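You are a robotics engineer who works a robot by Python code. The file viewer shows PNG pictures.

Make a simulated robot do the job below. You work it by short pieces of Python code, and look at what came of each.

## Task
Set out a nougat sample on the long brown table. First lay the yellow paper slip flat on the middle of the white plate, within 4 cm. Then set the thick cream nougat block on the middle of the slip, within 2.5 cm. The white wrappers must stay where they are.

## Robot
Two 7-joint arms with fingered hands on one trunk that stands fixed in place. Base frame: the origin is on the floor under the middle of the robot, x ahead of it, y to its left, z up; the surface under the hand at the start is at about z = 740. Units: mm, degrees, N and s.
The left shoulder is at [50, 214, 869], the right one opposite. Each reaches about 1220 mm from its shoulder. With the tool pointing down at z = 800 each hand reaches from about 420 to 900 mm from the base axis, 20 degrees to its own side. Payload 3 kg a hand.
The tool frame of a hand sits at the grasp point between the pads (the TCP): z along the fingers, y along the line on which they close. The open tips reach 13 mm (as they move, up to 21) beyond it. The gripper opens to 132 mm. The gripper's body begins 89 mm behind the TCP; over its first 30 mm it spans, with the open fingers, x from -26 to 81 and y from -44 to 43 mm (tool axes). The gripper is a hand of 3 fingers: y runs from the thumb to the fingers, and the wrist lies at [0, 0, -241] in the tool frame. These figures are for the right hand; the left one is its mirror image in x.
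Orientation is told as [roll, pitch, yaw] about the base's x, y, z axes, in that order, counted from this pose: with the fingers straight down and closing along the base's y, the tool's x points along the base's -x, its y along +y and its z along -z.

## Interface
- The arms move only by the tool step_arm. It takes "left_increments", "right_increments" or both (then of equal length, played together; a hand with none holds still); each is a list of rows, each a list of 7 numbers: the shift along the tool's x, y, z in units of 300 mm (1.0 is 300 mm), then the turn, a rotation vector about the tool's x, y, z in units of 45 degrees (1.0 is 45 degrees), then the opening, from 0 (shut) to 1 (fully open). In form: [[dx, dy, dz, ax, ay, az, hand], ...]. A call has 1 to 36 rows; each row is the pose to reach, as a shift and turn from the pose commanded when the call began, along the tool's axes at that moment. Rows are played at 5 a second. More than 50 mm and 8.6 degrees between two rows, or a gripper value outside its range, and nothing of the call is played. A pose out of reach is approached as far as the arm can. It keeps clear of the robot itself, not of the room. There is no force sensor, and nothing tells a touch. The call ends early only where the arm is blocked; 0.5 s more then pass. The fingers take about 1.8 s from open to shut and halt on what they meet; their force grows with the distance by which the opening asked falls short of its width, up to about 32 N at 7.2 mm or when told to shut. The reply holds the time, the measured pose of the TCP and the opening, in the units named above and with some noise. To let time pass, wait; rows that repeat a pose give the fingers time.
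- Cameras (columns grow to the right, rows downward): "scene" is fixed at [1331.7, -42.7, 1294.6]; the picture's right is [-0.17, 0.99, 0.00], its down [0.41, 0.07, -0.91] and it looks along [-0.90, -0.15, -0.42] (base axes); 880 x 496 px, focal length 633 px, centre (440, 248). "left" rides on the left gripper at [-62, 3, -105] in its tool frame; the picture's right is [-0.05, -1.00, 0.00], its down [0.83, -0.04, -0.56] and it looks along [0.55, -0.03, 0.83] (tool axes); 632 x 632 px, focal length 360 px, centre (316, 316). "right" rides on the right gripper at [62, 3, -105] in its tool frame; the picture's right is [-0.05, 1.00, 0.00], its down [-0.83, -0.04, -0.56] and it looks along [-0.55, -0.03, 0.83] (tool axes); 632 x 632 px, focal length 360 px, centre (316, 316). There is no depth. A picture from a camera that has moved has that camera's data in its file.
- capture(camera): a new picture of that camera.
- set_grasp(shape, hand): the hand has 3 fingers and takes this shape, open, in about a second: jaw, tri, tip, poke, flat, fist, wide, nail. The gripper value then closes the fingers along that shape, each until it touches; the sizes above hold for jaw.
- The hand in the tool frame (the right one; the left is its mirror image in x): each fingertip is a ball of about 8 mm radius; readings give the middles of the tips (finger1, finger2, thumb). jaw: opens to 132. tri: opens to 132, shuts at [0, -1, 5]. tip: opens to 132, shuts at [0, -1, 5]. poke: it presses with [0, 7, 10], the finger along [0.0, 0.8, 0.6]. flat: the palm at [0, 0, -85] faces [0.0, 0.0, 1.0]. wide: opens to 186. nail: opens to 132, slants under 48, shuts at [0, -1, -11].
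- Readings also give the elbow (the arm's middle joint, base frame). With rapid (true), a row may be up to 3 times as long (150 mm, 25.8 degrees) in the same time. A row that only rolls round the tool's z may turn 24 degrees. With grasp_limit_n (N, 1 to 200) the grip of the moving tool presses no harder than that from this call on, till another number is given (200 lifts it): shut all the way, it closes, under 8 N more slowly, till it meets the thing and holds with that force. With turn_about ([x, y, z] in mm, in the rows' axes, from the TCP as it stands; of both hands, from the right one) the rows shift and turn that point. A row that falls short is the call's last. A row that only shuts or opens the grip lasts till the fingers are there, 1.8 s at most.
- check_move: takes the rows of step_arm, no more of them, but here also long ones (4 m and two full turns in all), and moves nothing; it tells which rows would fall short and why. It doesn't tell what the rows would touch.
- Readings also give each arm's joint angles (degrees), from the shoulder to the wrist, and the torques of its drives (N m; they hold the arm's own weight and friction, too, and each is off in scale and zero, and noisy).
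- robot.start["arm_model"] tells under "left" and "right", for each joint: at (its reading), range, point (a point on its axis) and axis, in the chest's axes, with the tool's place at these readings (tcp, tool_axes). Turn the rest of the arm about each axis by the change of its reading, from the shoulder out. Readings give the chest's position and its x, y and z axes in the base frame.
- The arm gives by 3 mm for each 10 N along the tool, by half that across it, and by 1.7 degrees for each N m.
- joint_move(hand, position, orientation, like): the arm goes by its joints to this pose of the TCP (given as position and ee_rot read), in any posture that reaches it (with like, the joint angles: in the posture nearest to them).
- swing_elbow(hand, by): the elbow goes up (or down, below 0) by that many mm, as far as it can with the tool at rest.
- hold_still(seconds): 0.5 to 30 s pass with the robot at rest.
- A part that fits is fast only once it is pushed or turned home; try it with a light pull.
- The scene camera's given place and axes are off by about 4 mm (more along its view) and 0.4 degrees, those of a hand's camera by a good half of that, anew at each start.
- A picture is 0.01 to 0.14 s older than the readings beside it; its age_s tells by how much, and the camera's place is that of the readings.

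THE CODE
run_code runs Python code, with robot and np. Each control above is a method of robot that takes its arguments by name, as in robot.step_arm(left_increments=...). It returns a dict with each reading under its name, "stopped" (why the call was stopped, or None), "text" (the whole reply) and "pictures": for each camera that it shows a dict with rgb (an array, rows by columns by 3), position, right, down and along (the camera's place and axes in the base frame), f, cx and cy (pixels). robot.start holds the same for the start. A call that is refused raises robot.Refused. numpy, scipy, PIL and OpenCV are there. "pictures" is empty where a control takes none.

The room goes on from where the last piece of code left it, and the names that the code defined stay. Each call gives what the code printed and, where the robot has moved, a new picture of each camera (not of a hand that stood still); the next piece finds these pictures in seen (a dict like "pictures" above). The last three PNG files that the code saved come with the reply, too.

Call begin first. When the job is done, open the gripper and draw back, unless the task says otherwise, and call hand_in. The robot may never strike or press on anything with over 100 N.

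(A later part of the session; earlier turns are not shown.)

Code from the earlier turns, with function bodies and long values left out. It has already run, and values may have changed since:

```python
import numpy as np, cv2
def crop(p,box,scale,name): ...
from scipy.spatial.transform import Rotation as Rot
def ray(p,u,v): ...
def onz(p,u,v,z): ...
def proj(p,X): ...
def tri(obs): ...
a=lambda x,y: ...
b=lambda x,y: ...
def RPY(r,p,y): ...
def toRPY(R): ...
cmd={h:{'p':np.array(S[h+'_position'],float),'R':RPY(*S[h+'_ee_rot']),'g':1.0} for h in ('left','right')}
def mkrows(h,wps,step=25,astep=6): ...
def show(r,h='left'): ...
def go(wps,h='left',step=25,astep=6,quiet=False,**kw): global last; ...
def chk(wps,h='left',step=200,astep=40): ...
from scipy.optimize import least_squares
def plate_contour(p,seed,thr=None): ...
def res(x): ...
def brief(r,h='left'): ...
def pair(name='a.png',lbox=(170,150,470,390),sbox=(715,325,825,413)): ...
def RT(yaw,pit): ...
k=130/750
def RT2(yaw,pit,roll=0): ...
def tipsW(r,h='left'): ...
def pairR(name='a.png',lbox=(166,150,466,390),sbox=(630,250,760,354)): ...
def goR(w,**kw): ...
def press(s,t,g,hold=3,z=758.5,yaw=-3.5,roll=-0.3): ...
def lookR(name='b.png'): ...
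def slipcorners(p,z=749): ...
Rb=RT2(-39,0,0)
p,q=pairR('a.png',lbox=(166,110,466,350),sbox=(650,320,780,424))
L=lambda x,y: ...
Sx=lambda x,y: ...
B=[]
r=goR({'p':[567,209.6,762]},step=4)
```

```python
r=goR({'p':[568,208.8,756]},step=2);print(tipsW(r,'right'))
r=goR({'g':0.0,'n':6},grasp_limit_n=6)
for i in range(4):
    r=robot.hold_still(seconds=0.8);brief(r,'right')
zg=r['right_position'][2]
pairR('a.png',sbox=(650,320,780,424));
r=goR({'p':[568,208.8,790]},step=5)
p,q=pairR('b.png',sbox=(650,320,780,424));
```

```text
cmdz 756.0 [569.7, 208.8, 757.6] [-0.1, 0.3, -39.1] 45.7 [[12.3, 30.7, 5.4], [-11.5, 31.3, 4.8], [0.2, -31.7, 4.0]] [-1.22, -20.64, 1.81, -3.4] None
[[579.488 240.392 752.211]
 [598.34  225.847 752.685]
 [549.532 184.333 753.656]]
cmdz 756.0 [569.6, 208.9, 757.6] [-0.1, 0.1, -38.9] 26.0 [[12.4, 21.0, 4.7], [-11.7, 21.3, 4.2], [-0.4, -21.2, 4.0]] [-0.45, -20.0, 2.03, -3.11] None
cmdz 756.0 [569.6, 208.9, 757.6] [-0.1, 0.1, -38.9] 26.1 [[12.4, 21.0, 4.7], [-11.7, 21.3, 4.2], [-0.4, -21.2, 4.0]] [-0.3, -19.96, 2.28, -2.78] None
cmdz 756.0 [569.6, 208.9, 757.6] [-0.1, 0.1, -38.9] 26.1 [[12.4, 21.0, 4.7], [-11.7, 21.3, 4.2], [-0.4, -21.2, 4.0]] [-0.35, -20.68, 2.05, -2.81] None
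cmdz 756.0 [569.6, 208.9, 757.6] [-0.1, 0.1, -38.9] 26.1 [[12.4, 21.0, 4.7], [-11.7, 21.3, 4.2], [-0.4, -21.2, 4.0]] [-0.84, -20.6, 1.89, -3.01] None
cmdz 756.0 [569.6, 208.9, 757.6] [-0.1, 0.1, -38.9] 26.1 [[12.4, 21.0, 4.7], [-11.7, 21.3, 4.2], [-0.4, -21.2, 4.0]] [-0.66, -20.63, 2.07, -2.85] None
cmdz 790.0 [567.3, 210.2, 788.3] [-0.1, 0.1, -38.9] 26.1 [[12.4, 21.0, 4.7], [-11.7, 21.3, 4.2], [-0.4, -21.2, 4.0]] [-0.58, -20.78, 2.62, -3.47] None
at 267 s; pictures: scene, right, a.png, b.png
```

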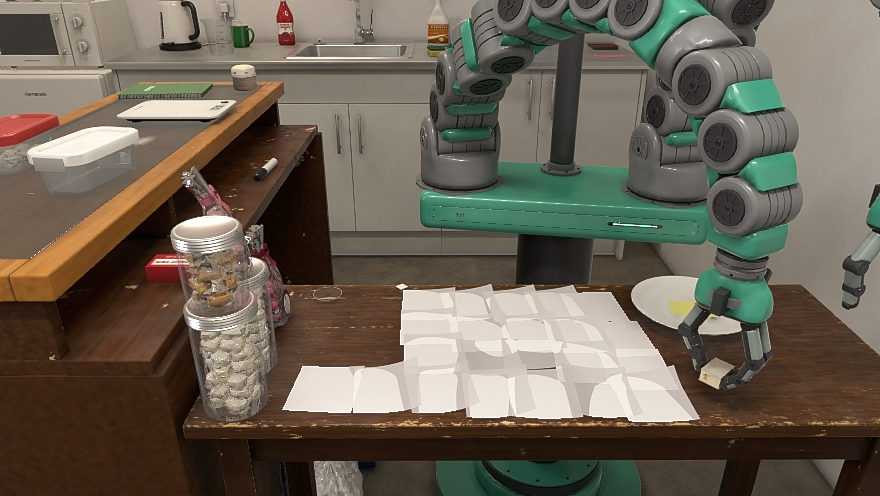

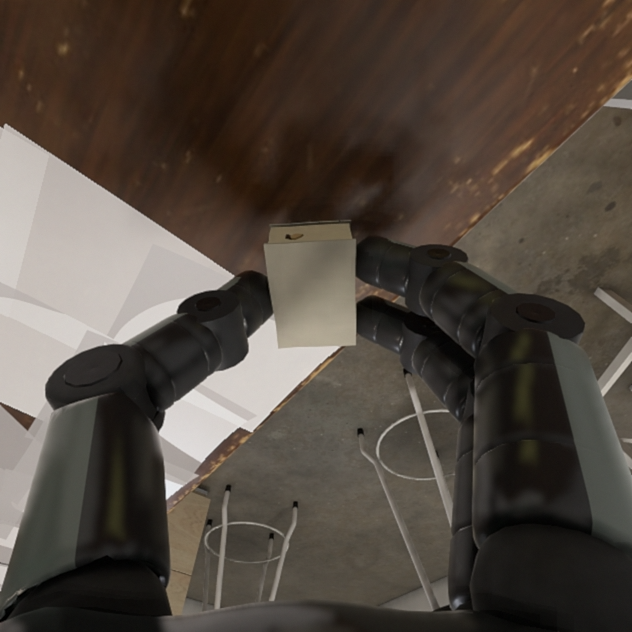

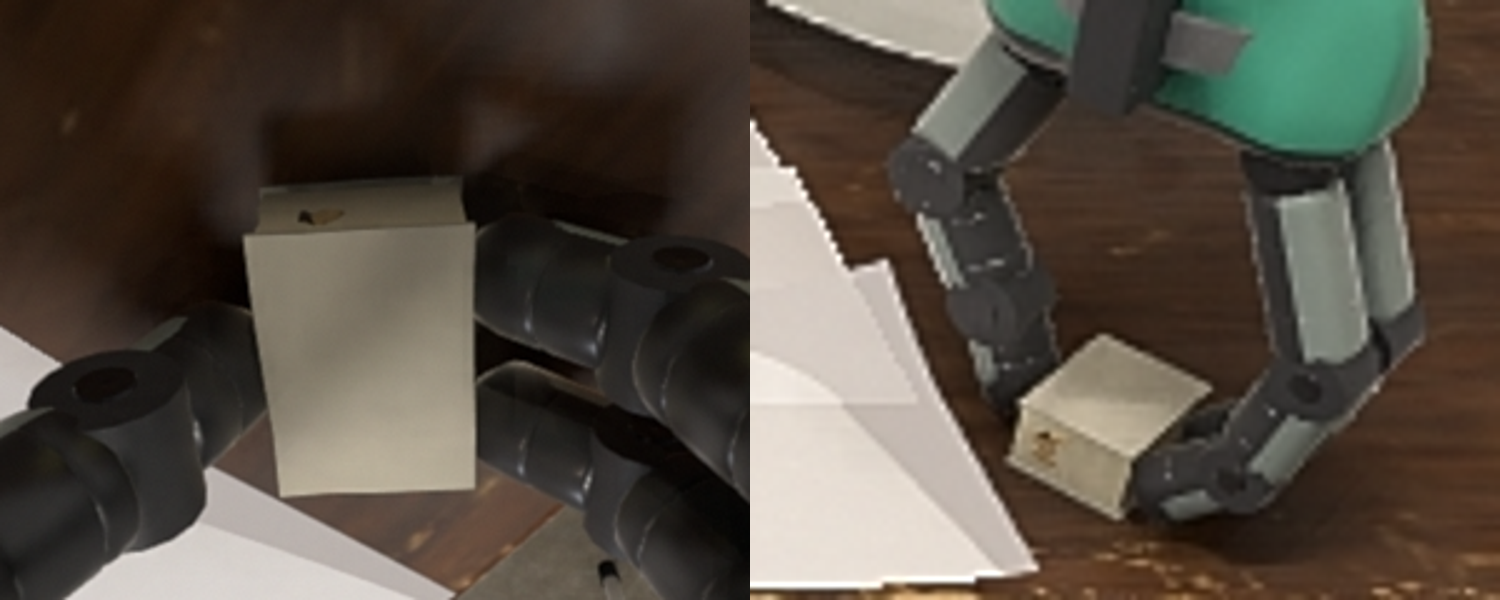

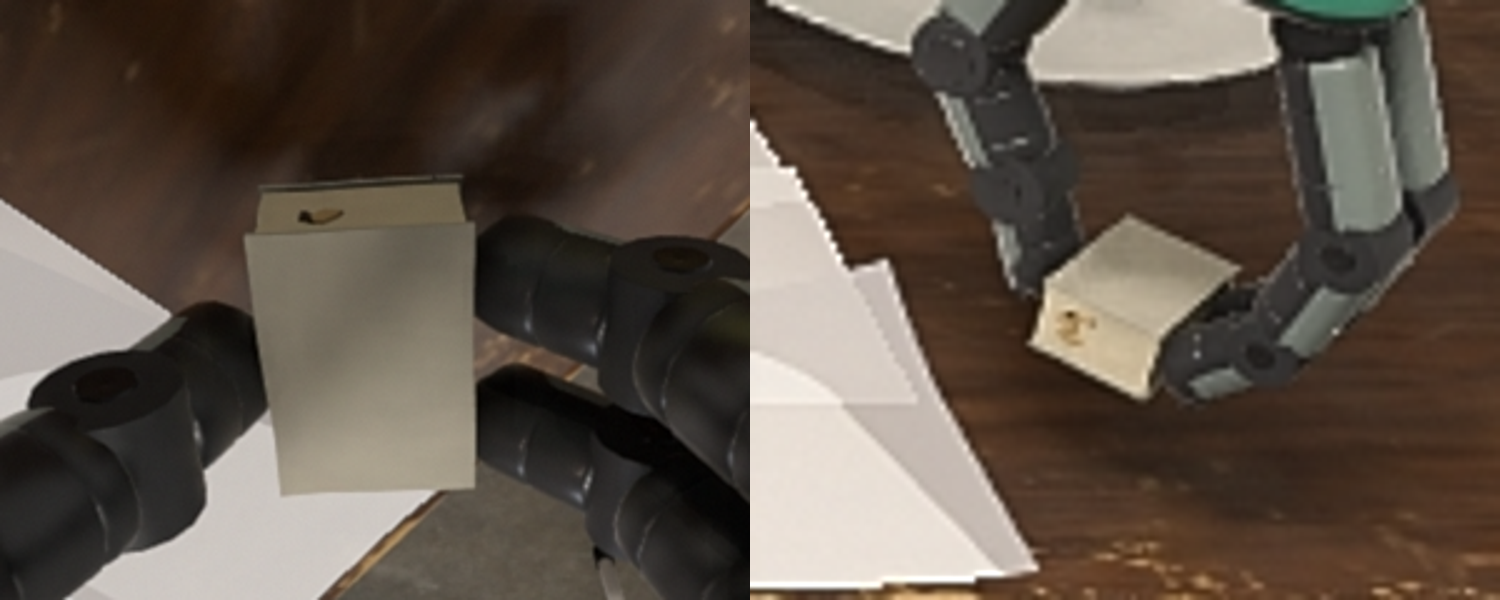

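```python
Rq=RT2(-94.3,0,0)
r=goR({'p':[568,208.8,810]},step=8)
r=goR([{'p':[330.4,229.5,810],'R':Rq}],step=12,astep=4)
r=goR({'p':[330.4,229.5,778]},step=5)
p,q=pairR('a.png');
```

```text
cmdz 810.0 [568.1, 209.5, 807.9] [-0.1, 0.1, -38.9] 26.1 [[12.4, 21.0, 4.7], [-11.7, 21.3, 4.2], [-0.4, -21.2, 4.0]] [-0.32, -20.32, 2.56, -3.5] None
cmdz 810.0 [330.7, 230.3, 810.4] [-0.1, -0.1, -94.4] 26.1 [[12.4, 21.0, 4.7], [-11.7, 21.3, 4.2], [-0.4, -21.2, 4.0]] [-0.93, -15.75, 2.89, -3.48] None
cmdz 778.0 [329.1, 229.5, 778.0] [-0.1, -0.2, -94.4] 26.1 [[12.4, 21.0, 4.7], [-11.7, 21.3, 4.2], [-0.4, -21.2, 4.0]] [-1.1, -16.84, 2.82, -2.23] None
at 274 s; pictures: scene, right, a.png
```

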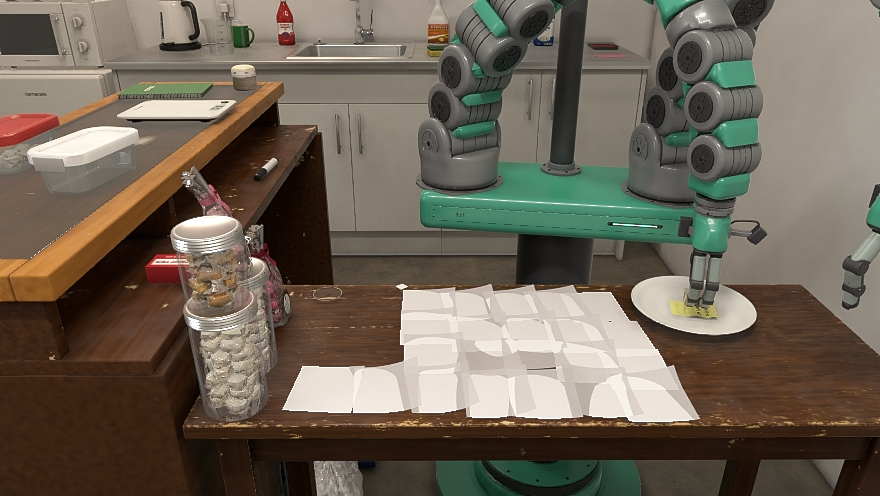

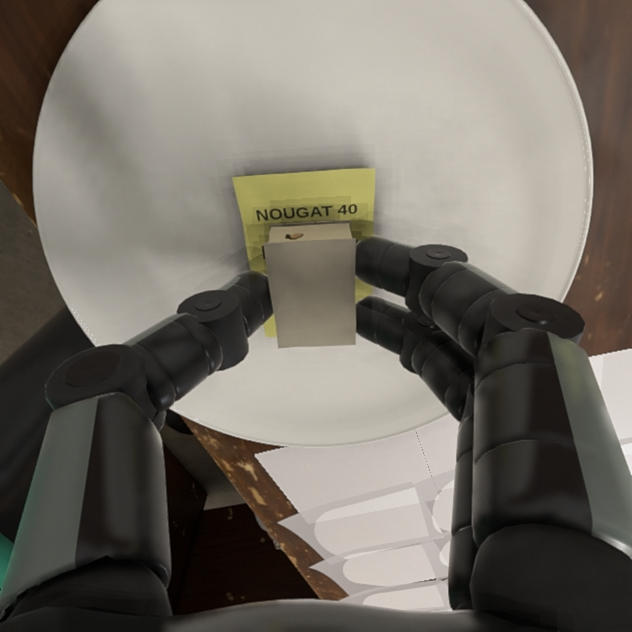

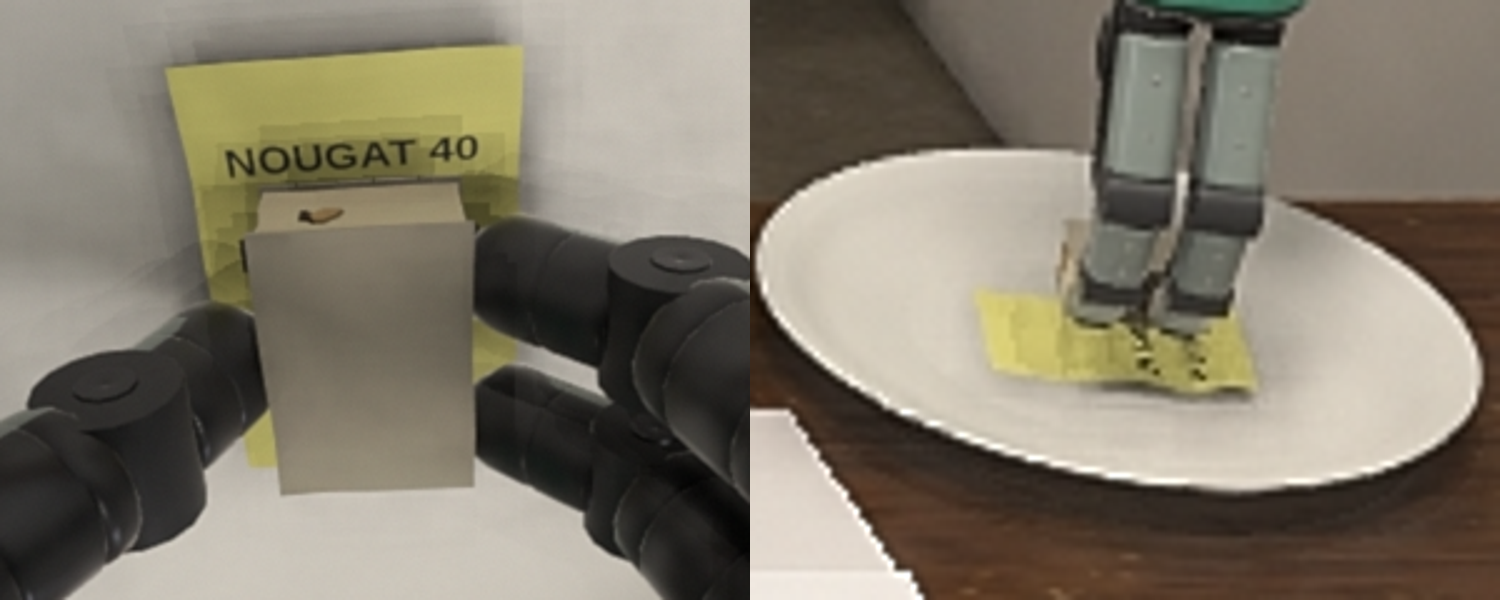

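```python
r=goR({'p':[330.2,229.5,769]},step=2.5)
for z in (767,766,765,764,763):
    r=goR({'p':[330.2,229.5,z]},step=1)
    if r['right_joint torques'][1]>-14.5: break
p,q=pairR('a.png');
```

```text
cmdz 769.0 [329.5, 229.5, 768.8] [-0.2, -0.2, -94.4] 26.1 [[12.4, 21.0, 4.7], [-11.7, 21.3, 4.2], [-0.4, -21.2, 4.0]] [-0.99, -16.14, 2.48, -1.51] None
cmdz 767.0 [331.3, 230.2, 766.9] [-0.2, -0.1, -94.4] 26.1 [[12.4, 21.0, 4.7], [-11.7, 21.3, 4.2], [-0.4, -21.2, 4.0]] [-0.62, -16.97, 2.65, -1.61] None
cmdz 766.0 [330.9, 229.4, 765.6] [-0.3, -0.2, -94.5] 26.1 [[12.4, 21.0, 4.7], [-11.7, 21.3, 4.2], [-0.4, -21.2, 4.0]] [-1.01, -17.1, 2.56, -2.01] None
cmdz 765.0 [330.3, 229.1, 764.2] [-0.3, -0.2, -94.5] 26.1 [[12.4, 21.0, 4.7], [-11.7, 21.3, 4.2], [-0.4, -21.2, 4.0]] [-1.01, -16.7, 2.62, -0.72] None
cmdz 764.0 [329.9, 229.6, 764.6] [-0.3, -0.2, -94.5] 26.1 [[12.4, 21.0, 4.7], [-11.7, 21.3, 4.2], [-0.4, -21.2, 4.0]] [-0.85, -16.36, 2.31, -1.13] None
cmdz 763.0 [330.2, 229.6, 761.4] [-0.3, -0.2, -94.5] 26.1 [[12.4, 21.0, 4.7], [-11.7, 21.3, 4.2], [-0.4, -21.2, 4.0]] [-0.93, -17.1, 2.51, -1.84] None
at 278 s; pictures: scene, right, a.png
```

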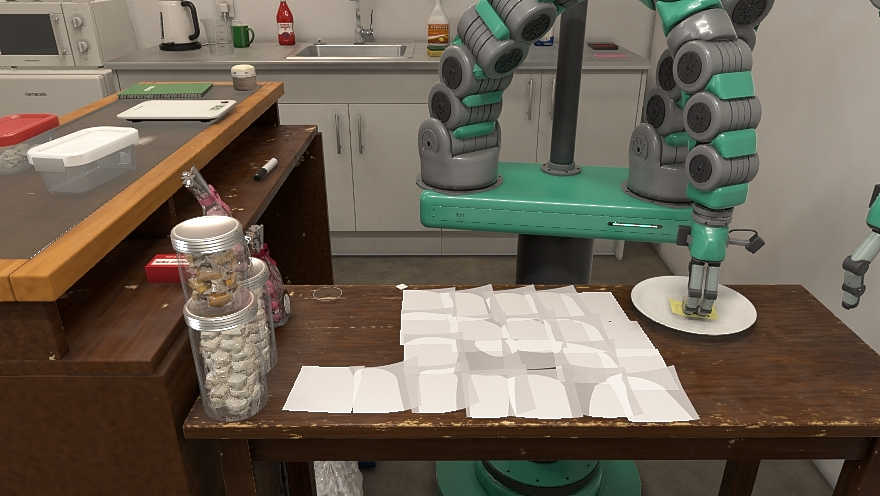

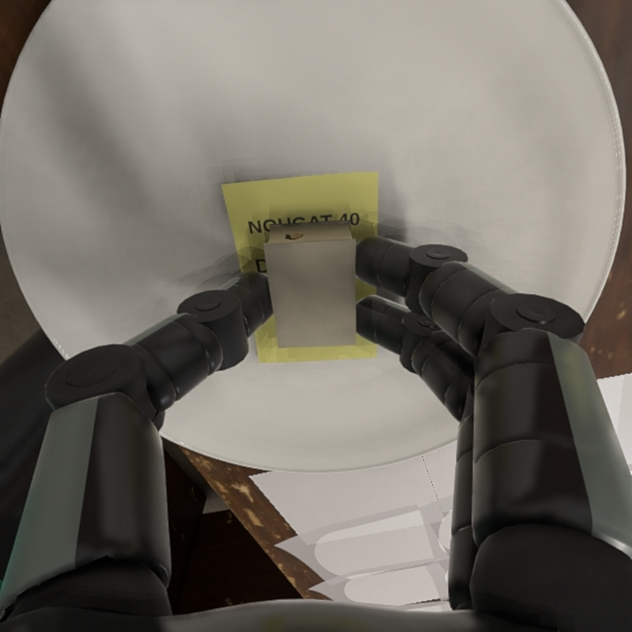

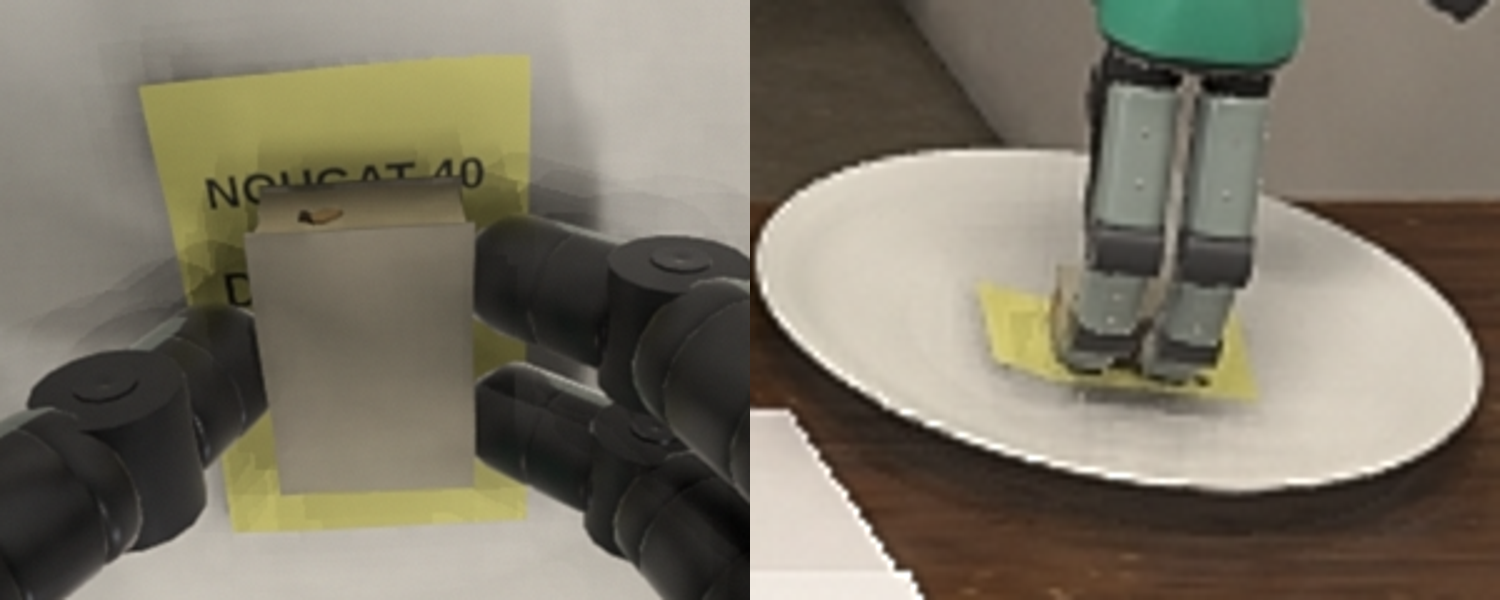

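```python
r=goR({'p':[330.2,229.5,762]},step=1)
r=robot.hold_still(seconds=1);brief(r,'right')
r=goR([{'g':0.2,'n':2},{'g':0.36,'n':8}])
r=robot.hold_still(seconds=1);brief(r,'right')
pairR('a.png');
```

```text
cmdz 762.0 [330.5, 228.6, 761.9] [-0.3, -0.2, -94.5] 26.1 [[12.4, 21.0, 4.7], [-11.7, 21.3, 4.2], [-0.4, -21.2, 4.0]] [-0.89, -14.57, 1.94, -1.37] None
cmdz 762.0 [330.5, 228.7, 762.0] [-0.2, -0.2, -94.5] 26.1 [[12.4, 21.0, 4.7], [-11.7, 21.3, 4.2], [-0.4, -21.2, 4.0]] [-0.41, -14.9, 2.13, -0.97] None
cmdz 762.0 [330.6, 228.7, 761.7] [-0.3, -0.2, -94.5] 47.2 [[11.3, 31.3, 5.5], [-11.7, 31.8, 4.5], [-0.2, -32.4, 4.0]] [-0.85, -15.92, 2.48, -0.91] None
cmdz 762.0 [330.6, 228.7, 761.7] [-0.3, -0.2, -94.5] 47.3 [[12.5, 31.9, 5.5], [-11.7, 31.8, 4.5], [-0.2, -32.4, 4.0]] [-0.54, -16.13, 2.21, -1.25] None
at 283 s; pictures: scene, right, a.png
```

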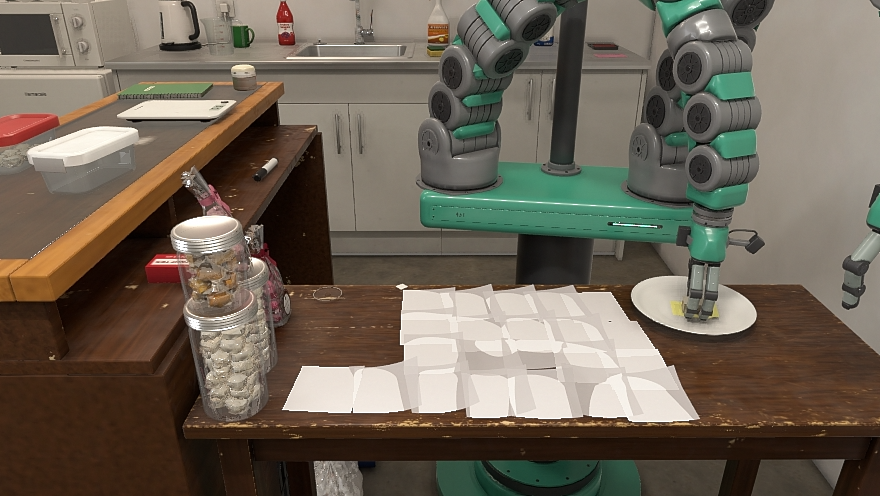

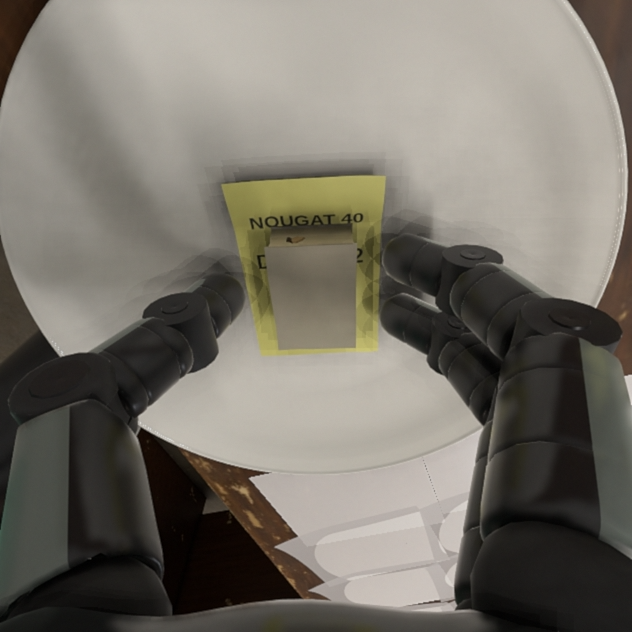

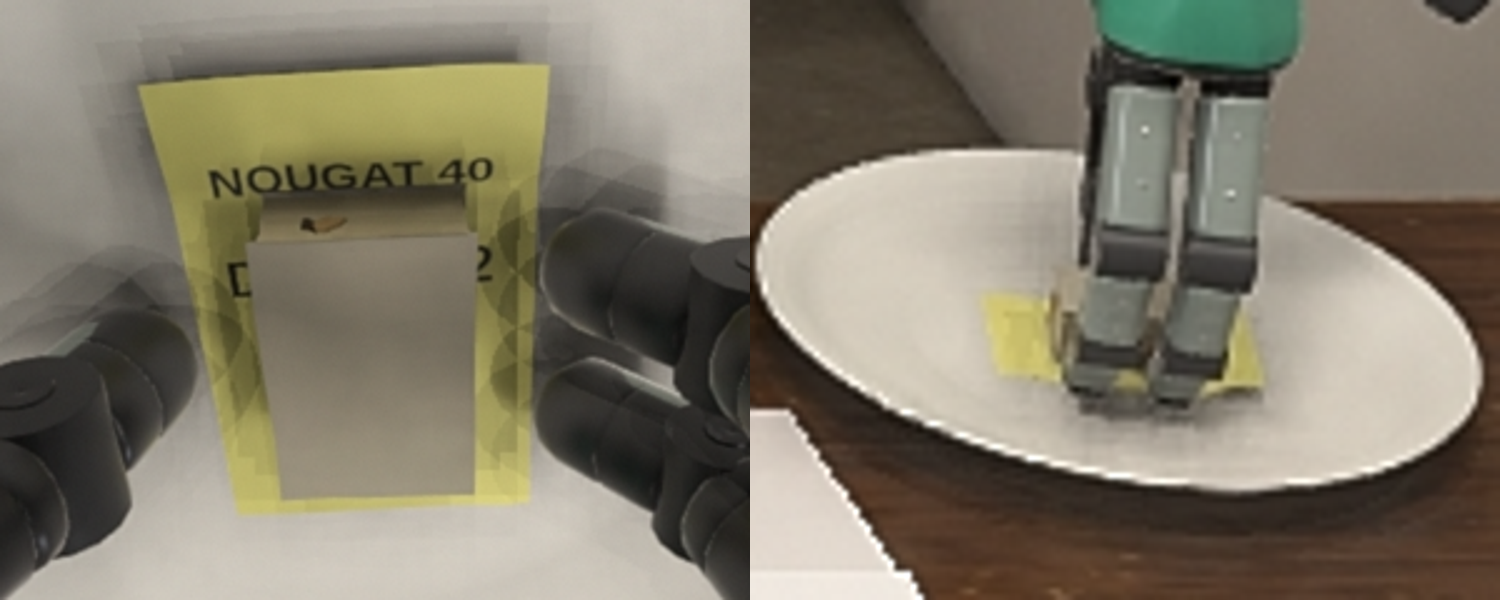

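```python
r=goR({'p':[330.2,229.5,805]},step=5)
r=goR({'p':[330.2,229.5,815],'g':0.7,'n':5})
pA,qA=pairR('a.png',lbox=(186,110,446,318))
r=goR({'p':[330.2,229.5,815],'R':RT2(-4,0,0)},astep=6)
pB,qB=pairR('b.png',lbox=(186,110,446,318))
```

```text
cmdz 805.0 [331.3, 229.8, 804.7] [-0.1, -0.2, -94.4] 47.3 [[12.5, 31.9, 5.5], [-11.7, 31.8, 4.5], [-0.2, -32.4, 4.0]] [-0.11, -15.2, 2.7, -1.17] None
cmdz 815.0 [329.2, 229.7, 814.4] [-0.3, -0.2, -94.5] 86.7 [[12.2, 53.6, 5.4], [-11.8, 53.3, 5.3], [-0.7, -55.1, 4.6]] [-0.59, -15.84, 2.73, -1.64] None
cmdz 815.0 [328.8, 229.7, 814.9] [0.0, 0.1, -4.1] 89.6 [[12.8, 54.4, 5.1], [-12.0, 54.3, 4.7], [-0.7, -55.1, 4.6]] [-0.9, -16.85, -0.42, -1.65] None
at 290 s; pictures: scene, right, a.png, b.png
```

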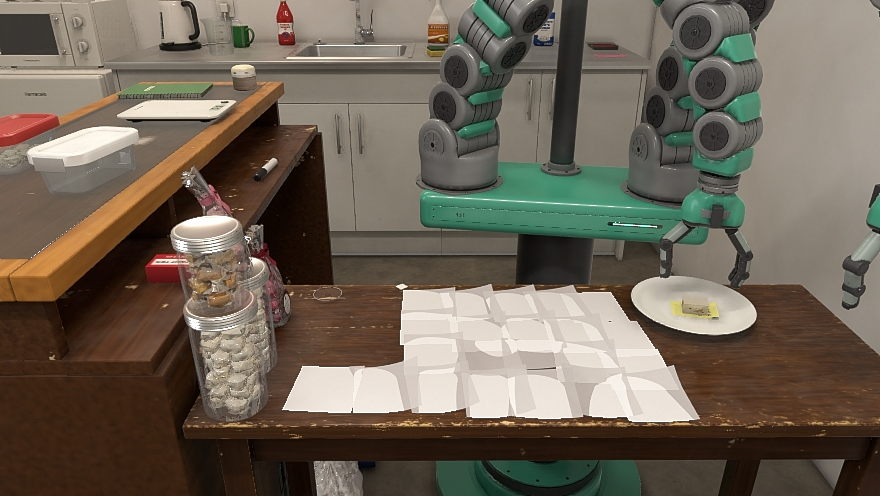

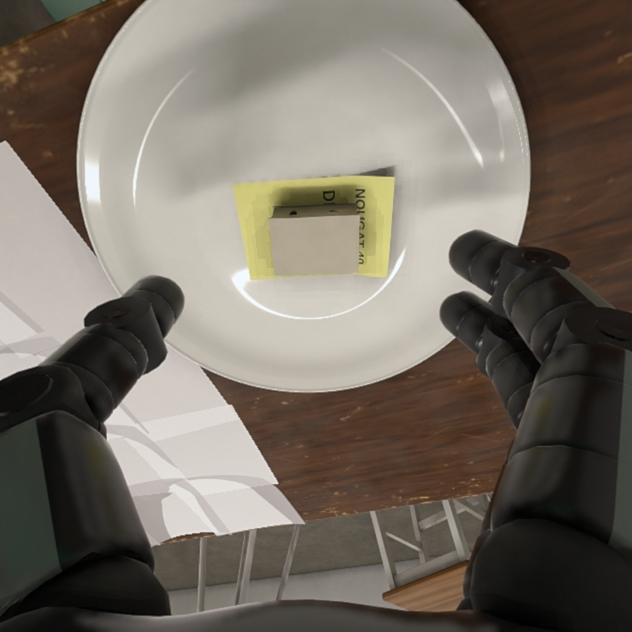

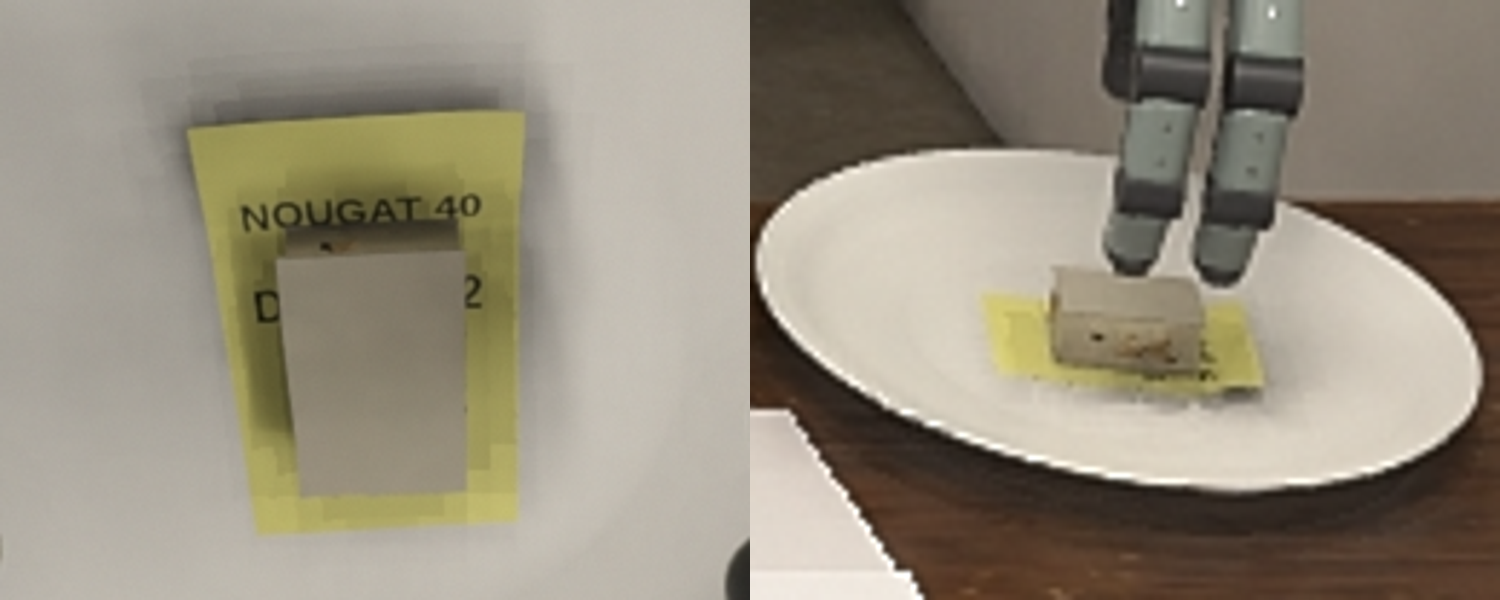

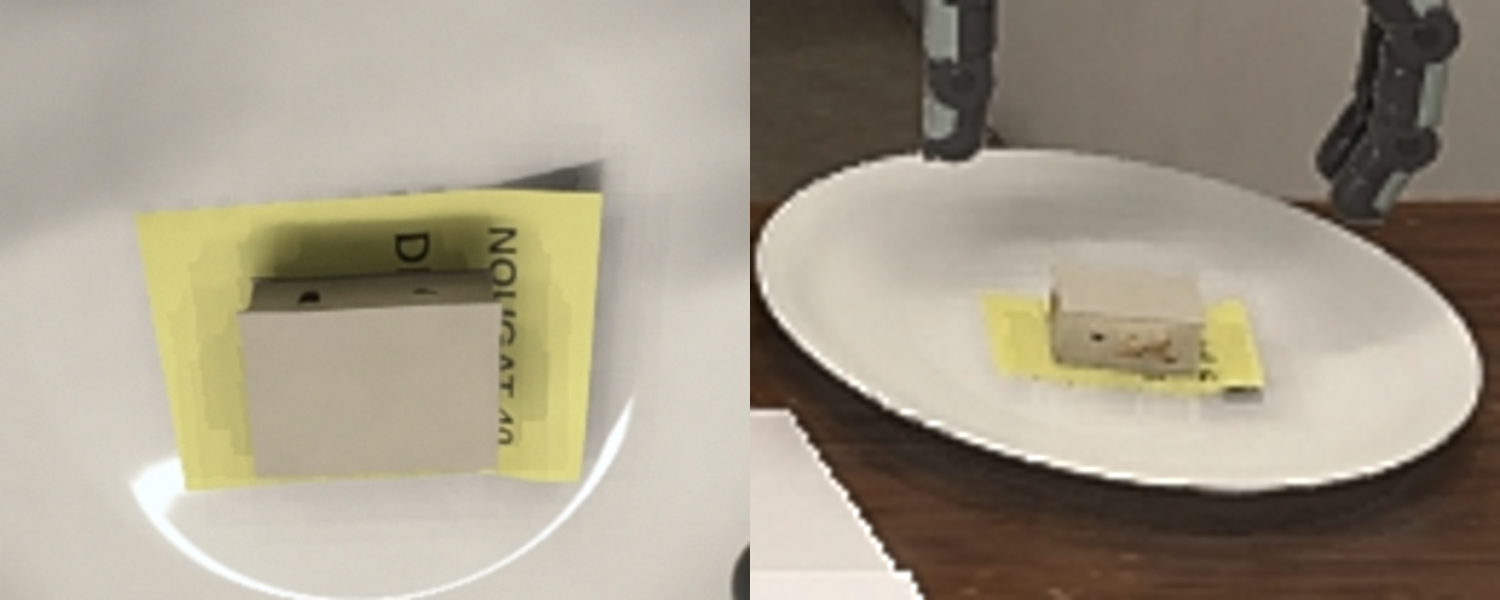

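```python
kk=260/750
LA=lambda x,y:(pA,186+x*kk,110+y*kk)
LB=lambda x,y:(pB,186+x*kk,110+y*kk)
Sx=lambda x,y:(qB,630+(x-750)*k,250+y*k)
SL=[];BL=[]
for n,obs in [('near text',[LA(187,129),LB(603,192),Sx(1241,299)]),('far text',[LA(526,111),LB(579,481),Sx(1266,386)]),('far blank',[LA(518,521),LB(187,490),Sx(995,373)]),('near blank',[LA(257,534),LB(135,213),Sx(981,294)])]:
    X=tri(obs);SL.append(X[0]);print(n,X)
for n,obs in [('b1',[LA(276,259),LB(501,303),Sx(1197,276)]),('b2',[LA(465,250),LB(498,469),Sx(1204,321)]),('b3',[LA(467,491),LB(256,477),Sx(1058,313)]),('b4',[LA(300,497),LB(239,312),Sx(1051,267)])]:
    X=tri(obs);BL.append(X[0]);print(n,X)
print('slip',np.mean(SL,0),'block',np.mean(BL,0))
pts=[(147,3),(105,60),(82,120),(77,170),(85,230),(200,367),(260,388),(310,392),(370,384),(430,352),(520,225),(530,170),(525,110),(505,55),(465,5)]
P=np.array([onz(pB,u,v,758) for u,v in pts])
f=least_squares(lambda x:np.hypot(P[:,0]-x[0],P[:,1]-x[1])-x[2],[328,226,100]);print('plate',f.x,np.std(f.fun))
```

```text
near text (array([307.375, 268.168, 754.618]), [1.1, 1.7, 1.2])
far text (array([357.146, 264.214, 753.286]), [1.2, 1.6, 0.9])
far blank (array([352.966, 191.564, 747.503]), [1.3, 2.3, 1.4])
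near blank (array([303.112, 194.786, 746.858]), [1.5, 1.8, 0.9])
b1 (array([318.513, 251.085, 766.889]), [1.0, 1.5, 1.0])
b2 (array([345.875, 248.458, 766.593]), [0.9, 2.1, 1.8])
b3 (array([343.514, 208.226, 764.155]), [1.4, 2.2, 1.4])
b4 (array([315.431, 210.932, 764.461]), [1.5, 2.2, 1.4])
slip [330.15  229.683 750.567] block [330.833 229.675 765.524]
plate [331.146 226.341 101.54 ] 1.0436987376696019
at 290 s; pictures: none, as the robot has not moved
```

```python
r=goR({'p':[330.7,229.2,812],'R':Rq,'g':0.36},astep=6)
r=robot.hold_still(seconds=1.5)
r=goR([{'p':[330.7,229.2,775],'step':5},{'p':[330.7,229.2,764.5],'step':2}])
pairR('a.png')
r=goR({'g':0.0,'n':6},grasp_limit_n=6)
r=robot.hold_still(seconds=1.5);brief(r,'right')
r=goR({'p':[330.7,229.2,800]},step=4)
pairR('b.png');
```

```text
cmdz 812.0 [331.2, 231.0, 812.2] [0.1, 0.0, -94.3] 47.1 [[11.9, 32.3, 5.5], [-11.9, 31.8, 4.7], [0.8, -33.5, 4.8]] [-1.05, -15.91, 3.24, -1.89] None
cmdz 764.5 [329.8, 228.4, 764.3] [0.0, 0.0, -94.3] 46.7 [[11.9, 32.3, 5.5], [-11.9, 31.8, 4.7], [0.8, -33.5, 4.8]] [-1.2, -16.49, 2.29, -0.82] None
cmdz 764.5 [330.0, 228.6, 764.5] [0.0, 0.0, -94.3] 25.9 [[12.1, 21.1, 4.6], [-11.5, 21.7, 5.3], [-0.1, -20.3, 3.3]] [-0.49, -15.44, 2.6, -1.35] None
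cmdz 764.5 [329.9, 228.5, 764.4] [0.0, 0.0, -94.3] 25.9 [[12.1, 21.1, 4.6], [-11.5, 21.7, 5.3], [-0.1, -20.3, 3.3]] [-0.62, -17.32, 2.19, -1.86] None
cmdz 800.0 [329.5, 230.3, 799.6] [0.1, 0.1, -94.2] 26.0 [[12.1, 21.1, 4.6], [-11.5, 21.7, 5.3], [-0.1, -20.3, 3.3]] [-0.17, -15.71, 2.53, -1.17] None
at 304 s; pictures: scene, right, a.png, b.png
```

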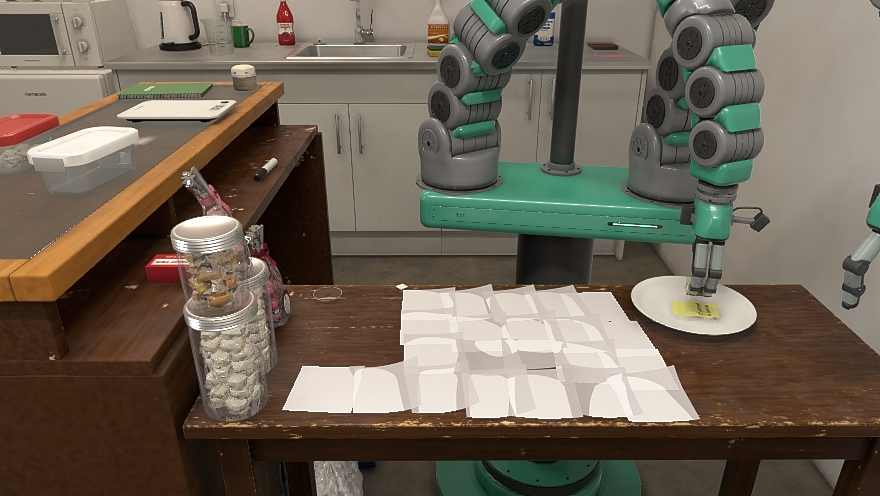

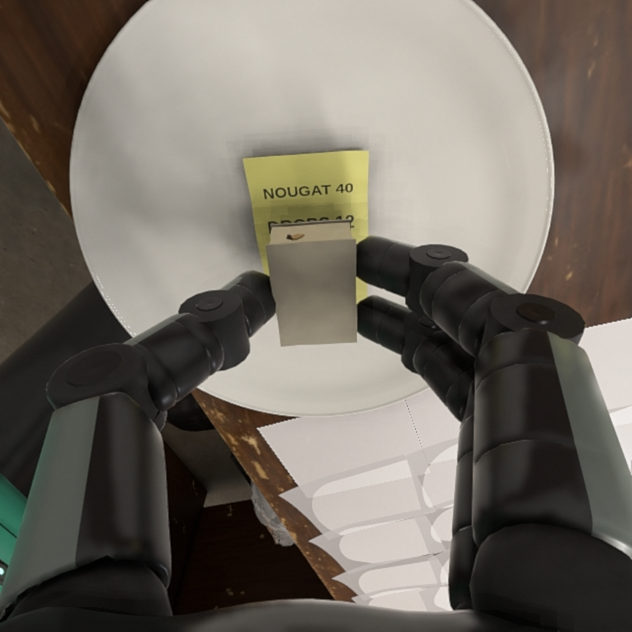

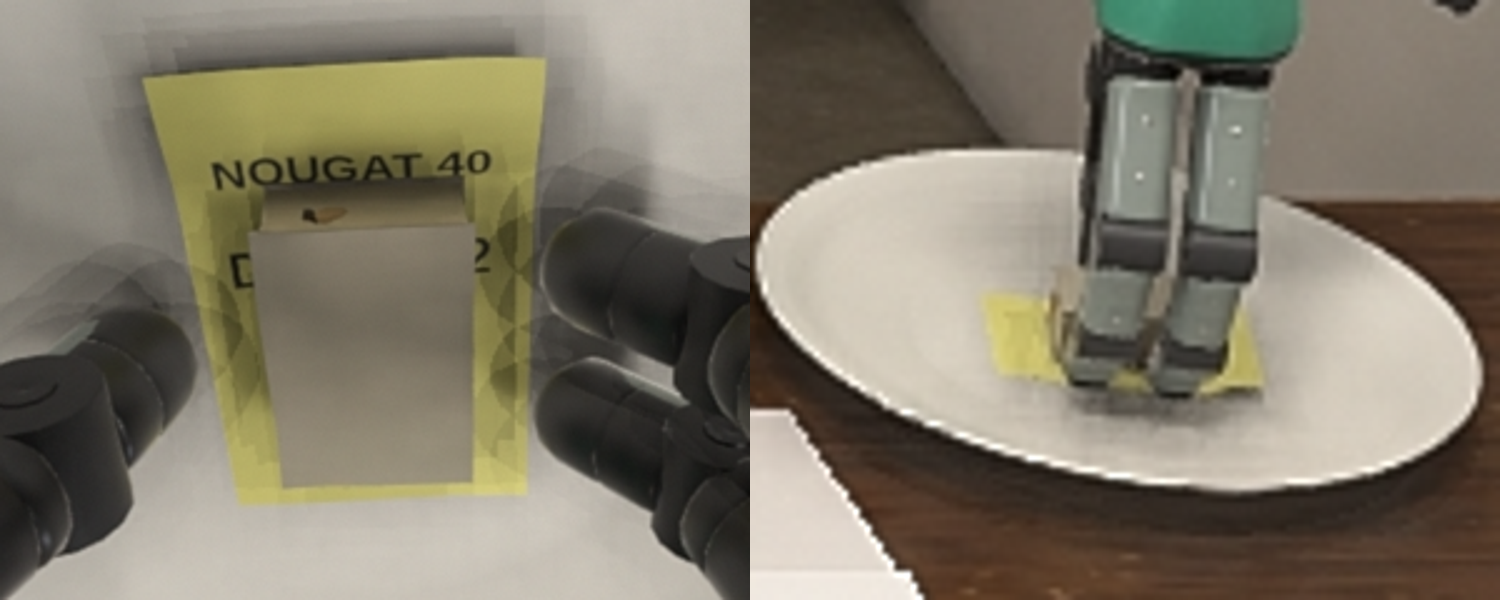

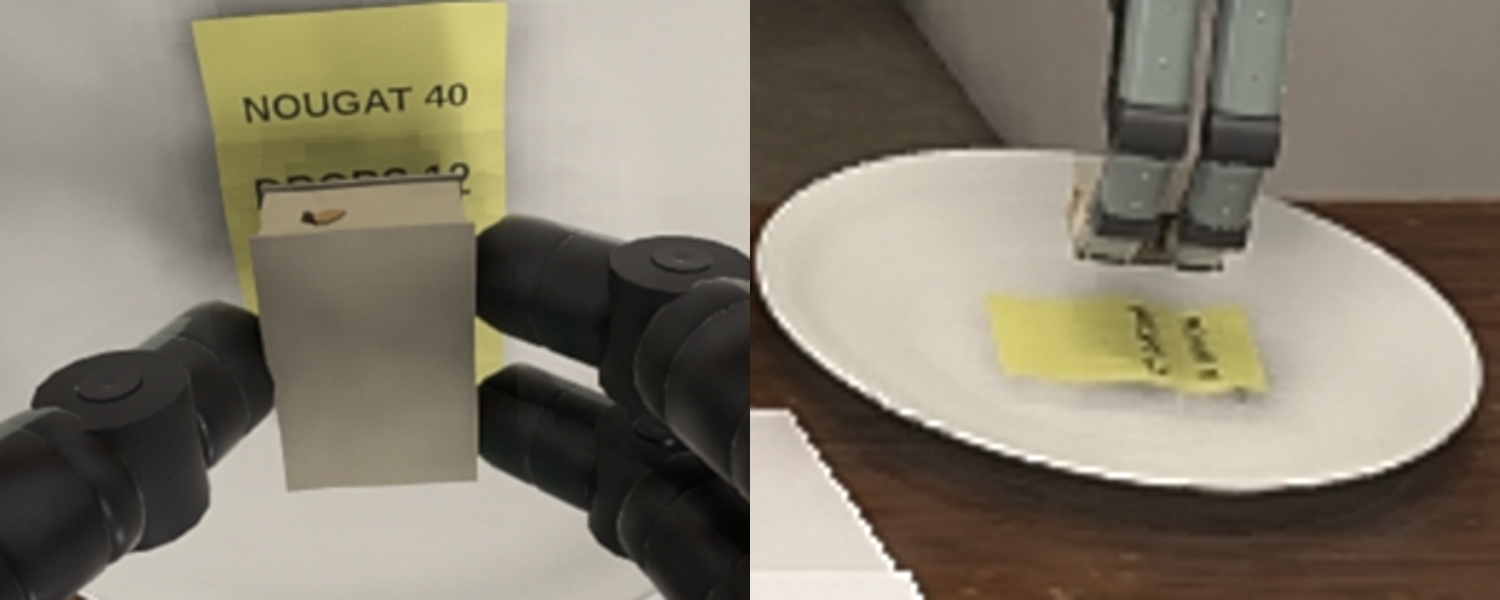

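```python
r=goR({'p':[515,240,800]},step=12)
r=goR([{'p':[515,240,764],'step':5},{'p':[515,240,757],'step':1.2}])
r=robot.hold_still(seconds=0.7);brief(r,'right')
r=goR([{'g':0.2,'n':2},{'g':0.36,'n':8}])
r=robot.hold_still(seconds=0.7)
r=goR({'p':[515,240,810]},step=6)
pairR('a.png',lbox=(166,110,466,350),sbox=(650,320,780,424))
r=goR({'p':[330,229,810],'R':RT2(-4,0,0)},step=15,astep=6,grasp_limit_n=200)
p,q=lookR('b.png');print(slipcorners(p))
```

```text
cmdz 800.0 [515.0, 241.2, 798.2] [0.0, 0.0, -94.3] 26.0 [[12.1, 21.1, 4.6], [-11.5, 21.7, 5.3], [-0.1, -20.3, 3.3]] [-1.24, -19.32, 4.0, -4.78] None
cmdz 757.0 [514.8, 240.6, 757.6] [0.0, 0.0, -94.3] 26.0 [[12.1, 21.1, 4.6], [-11.5, 21.7, 5.3], [-0.1, -20.3, 3.3]] [-0.64, -17.61, 3.33, -1.93] None
cmdz 757.0 [514.8, 240.6, 757.3] [0.1, 0.0, -94.3] 26.1 [[12.1, 21.1, 4.6], [-11.5, 21.7, 5.3], [-0.1, -20.3, 3.3]] [-0.57, -15.65, 3.14, -0.66] None
cmdz 757.0 [514.1, 240.0, 756.7] [0.0, 0.1, -94.3] 48.0 [[12.0, 31.4, 5.0], [-12.1, 31.7, 5.0], [-0.1, -33.7, 3.5]] [-0.5, -19.3, 3.48, -2.88] None
cmdz 810.0 [514.7, 240.1, 810.1] [0.1, 0.1, -94.3] 48.2 [[12.0, 31.4, 5.0], [-12.1, 31.7, 5.0], [-0.1, -33.7, 3.5]] [-0.35, -17.85, 3.63, -2.39] None
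cmdz 810.0 [331.4, 228.3, 808.2] [-0.2, -0.2, -3.9] 48.2 [[12.0, 31.4, 5.0], [-12.1, 31.7, 5.0], [-0.1, -33.7, 3.5]] [0.08, -16.31, 0.88, -1.65] None
((331.6995544433594, 230.6859130859375), (74.1080093383789, 51.6732177734375), 86.15283966064453)
at 322 s; pictures: scene, right, a.png, b.png
```

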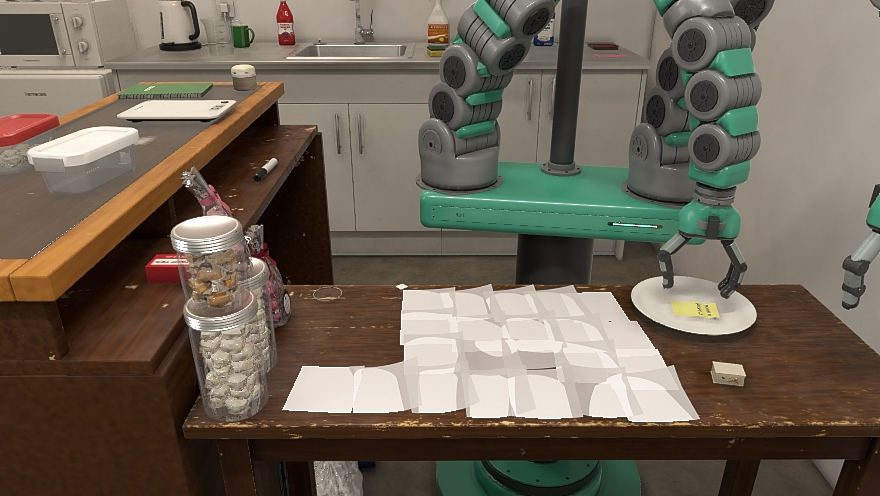

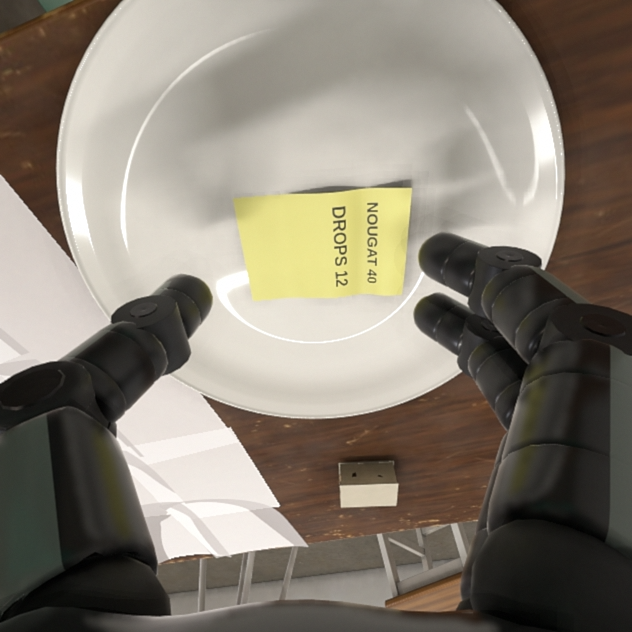

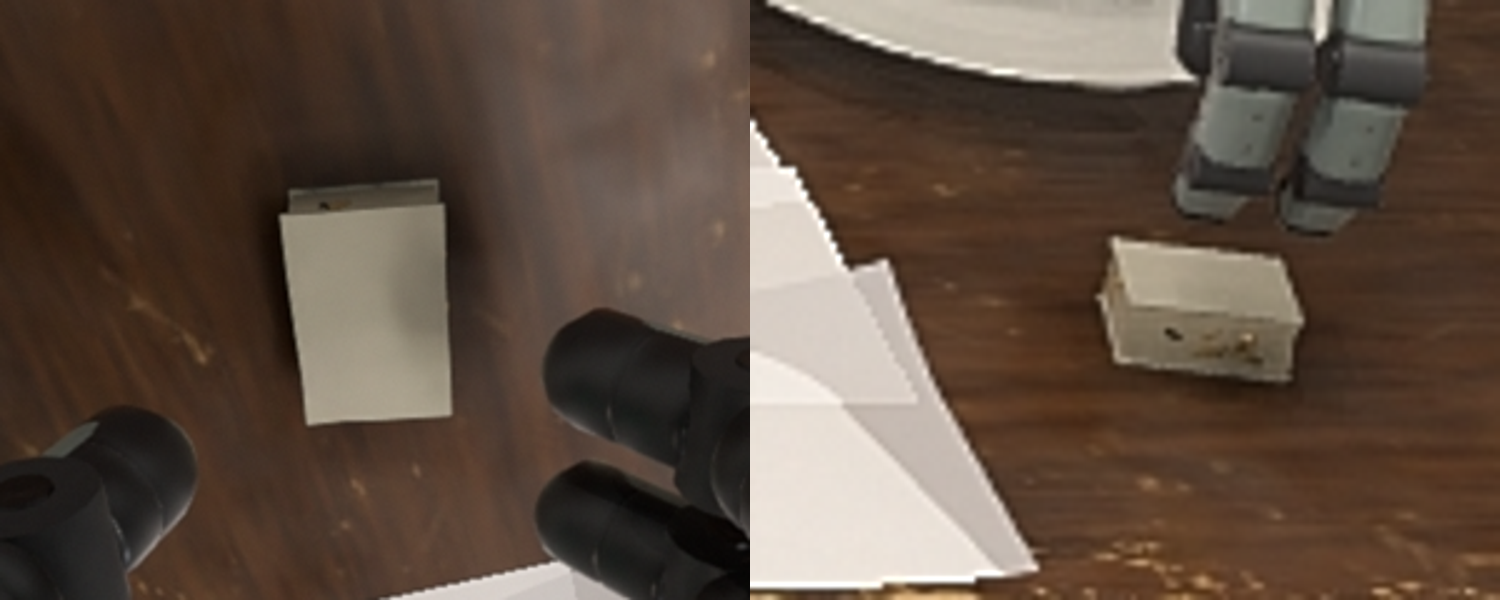

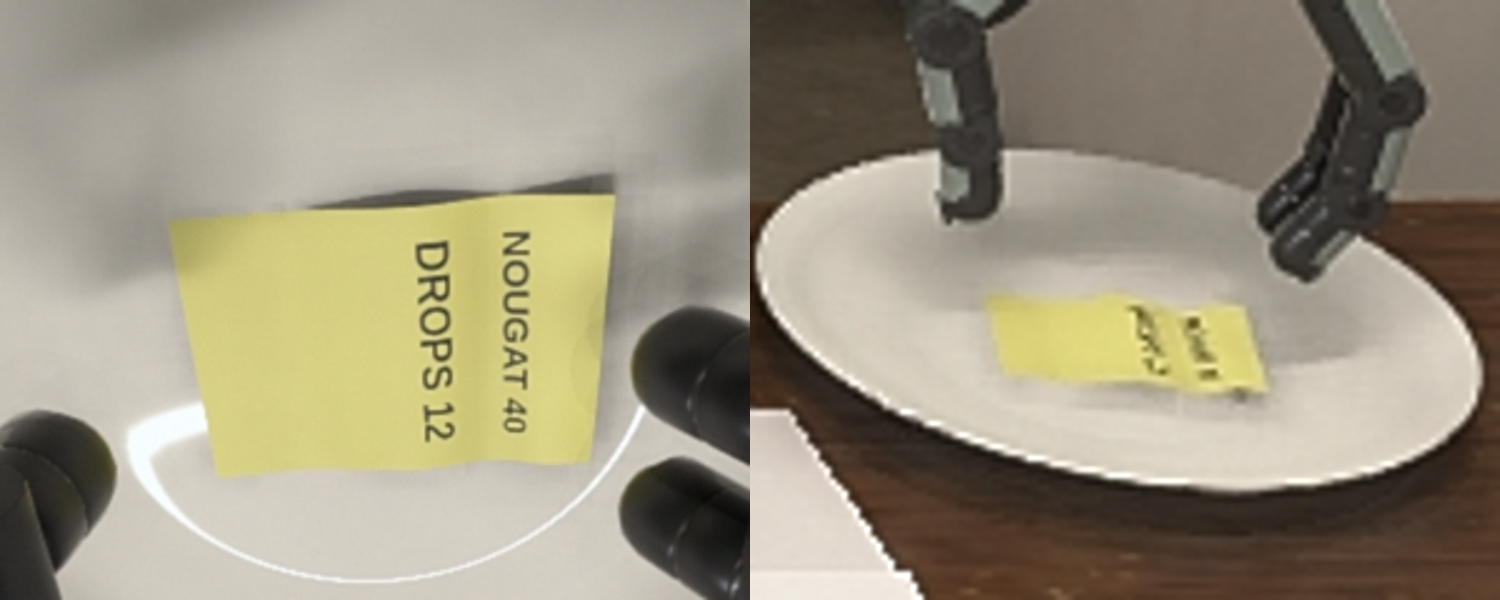

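```python
r=go({'p':[490,480,940],'R':RT2(30,0,0),'g':1.0},step=20,quiet=True);brief(r)
def Rview(pit): return Rot.from_euler('y',pit,degrees=True).as_matrix()@RT2(-184,0,0)
wp1=[{'p':[345,229,830],'R':RT2(-94,0,0),'g':0.7},{'p':[360,229,830],'R':RT2(-184,0,0)}]
wp2=[{'p':[385,226,830],'R':Rview(48)},{'p':[385,226,795]}]
t=chk(wp1+wp2,h='right',step=40,astep=12);print(t)
if t.startswith('every'):
    r=goR(wp1,astep=7);print(r['right_joint angles'],r['right_elbow'])
    r=goR(wp2,step=8,astep=5);print(r['right_joint angles'],r['right_elbow'])
    pv=robot.capture(camera='right')['pictures']['right'];print(pv['position'])
    u,v=proj(pv,[340,230,748]);print(u,v)
    crop(pv,(int(u-100),int(v-45),int(u+100),int(v+45)),7,'a.png')
```

```text
cmdz 940.0 [489.4, 482.2, 940.4] [0.0, 0.2, 30.0] 123.5 [[-11.8, 72.3, 6.3], [11.8, 71.9, 5.5], [0.4, -70.6, 5.2]] [0.49, -12.12, -1.57, -3.02] None
every row is in reach
right fingertips at the last pose, as now bent (base frame): [[387.0, 182.0, 785.0], [371.0, 183.0, 803.0], [384.0, 271.0, 790.0]]
cmdz 830.0 [360.8, 229.4, 828.6] [0.3, -0.2, 175.8] 90.4 [[12.5, 53.5, 5.2], [-11.9, 53.9, 5.0], [0.4, -54.8, 4.3]] [-1.25, -14.5, 6.1, -3.01] None
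[-30.1, 9.0, -29.3, 22.7, 59.0, 21.0, 123.3] [185.6, 131.5, 1263.0]
cmdz 795.0 [384.8, 226.1, 793.4] [4.5, -48.1, 174.3] 90.4 [[12.5, 53.5, 5.2], [-11.9, 53.9, 5.0], [0.4, -54.8, 4.3]] [-0.64, -18.94, 2.11, -2.52] None
[-12.4, 23.4, -17.4, 10.0, 42.4, 35.2, 132.4] [472.7, 71.1, 1133.8]
[504.  218.6 818.5]
305.24823491949587 219.4183867807535
at 333 s; pictures: scene, right, left, a.png
```

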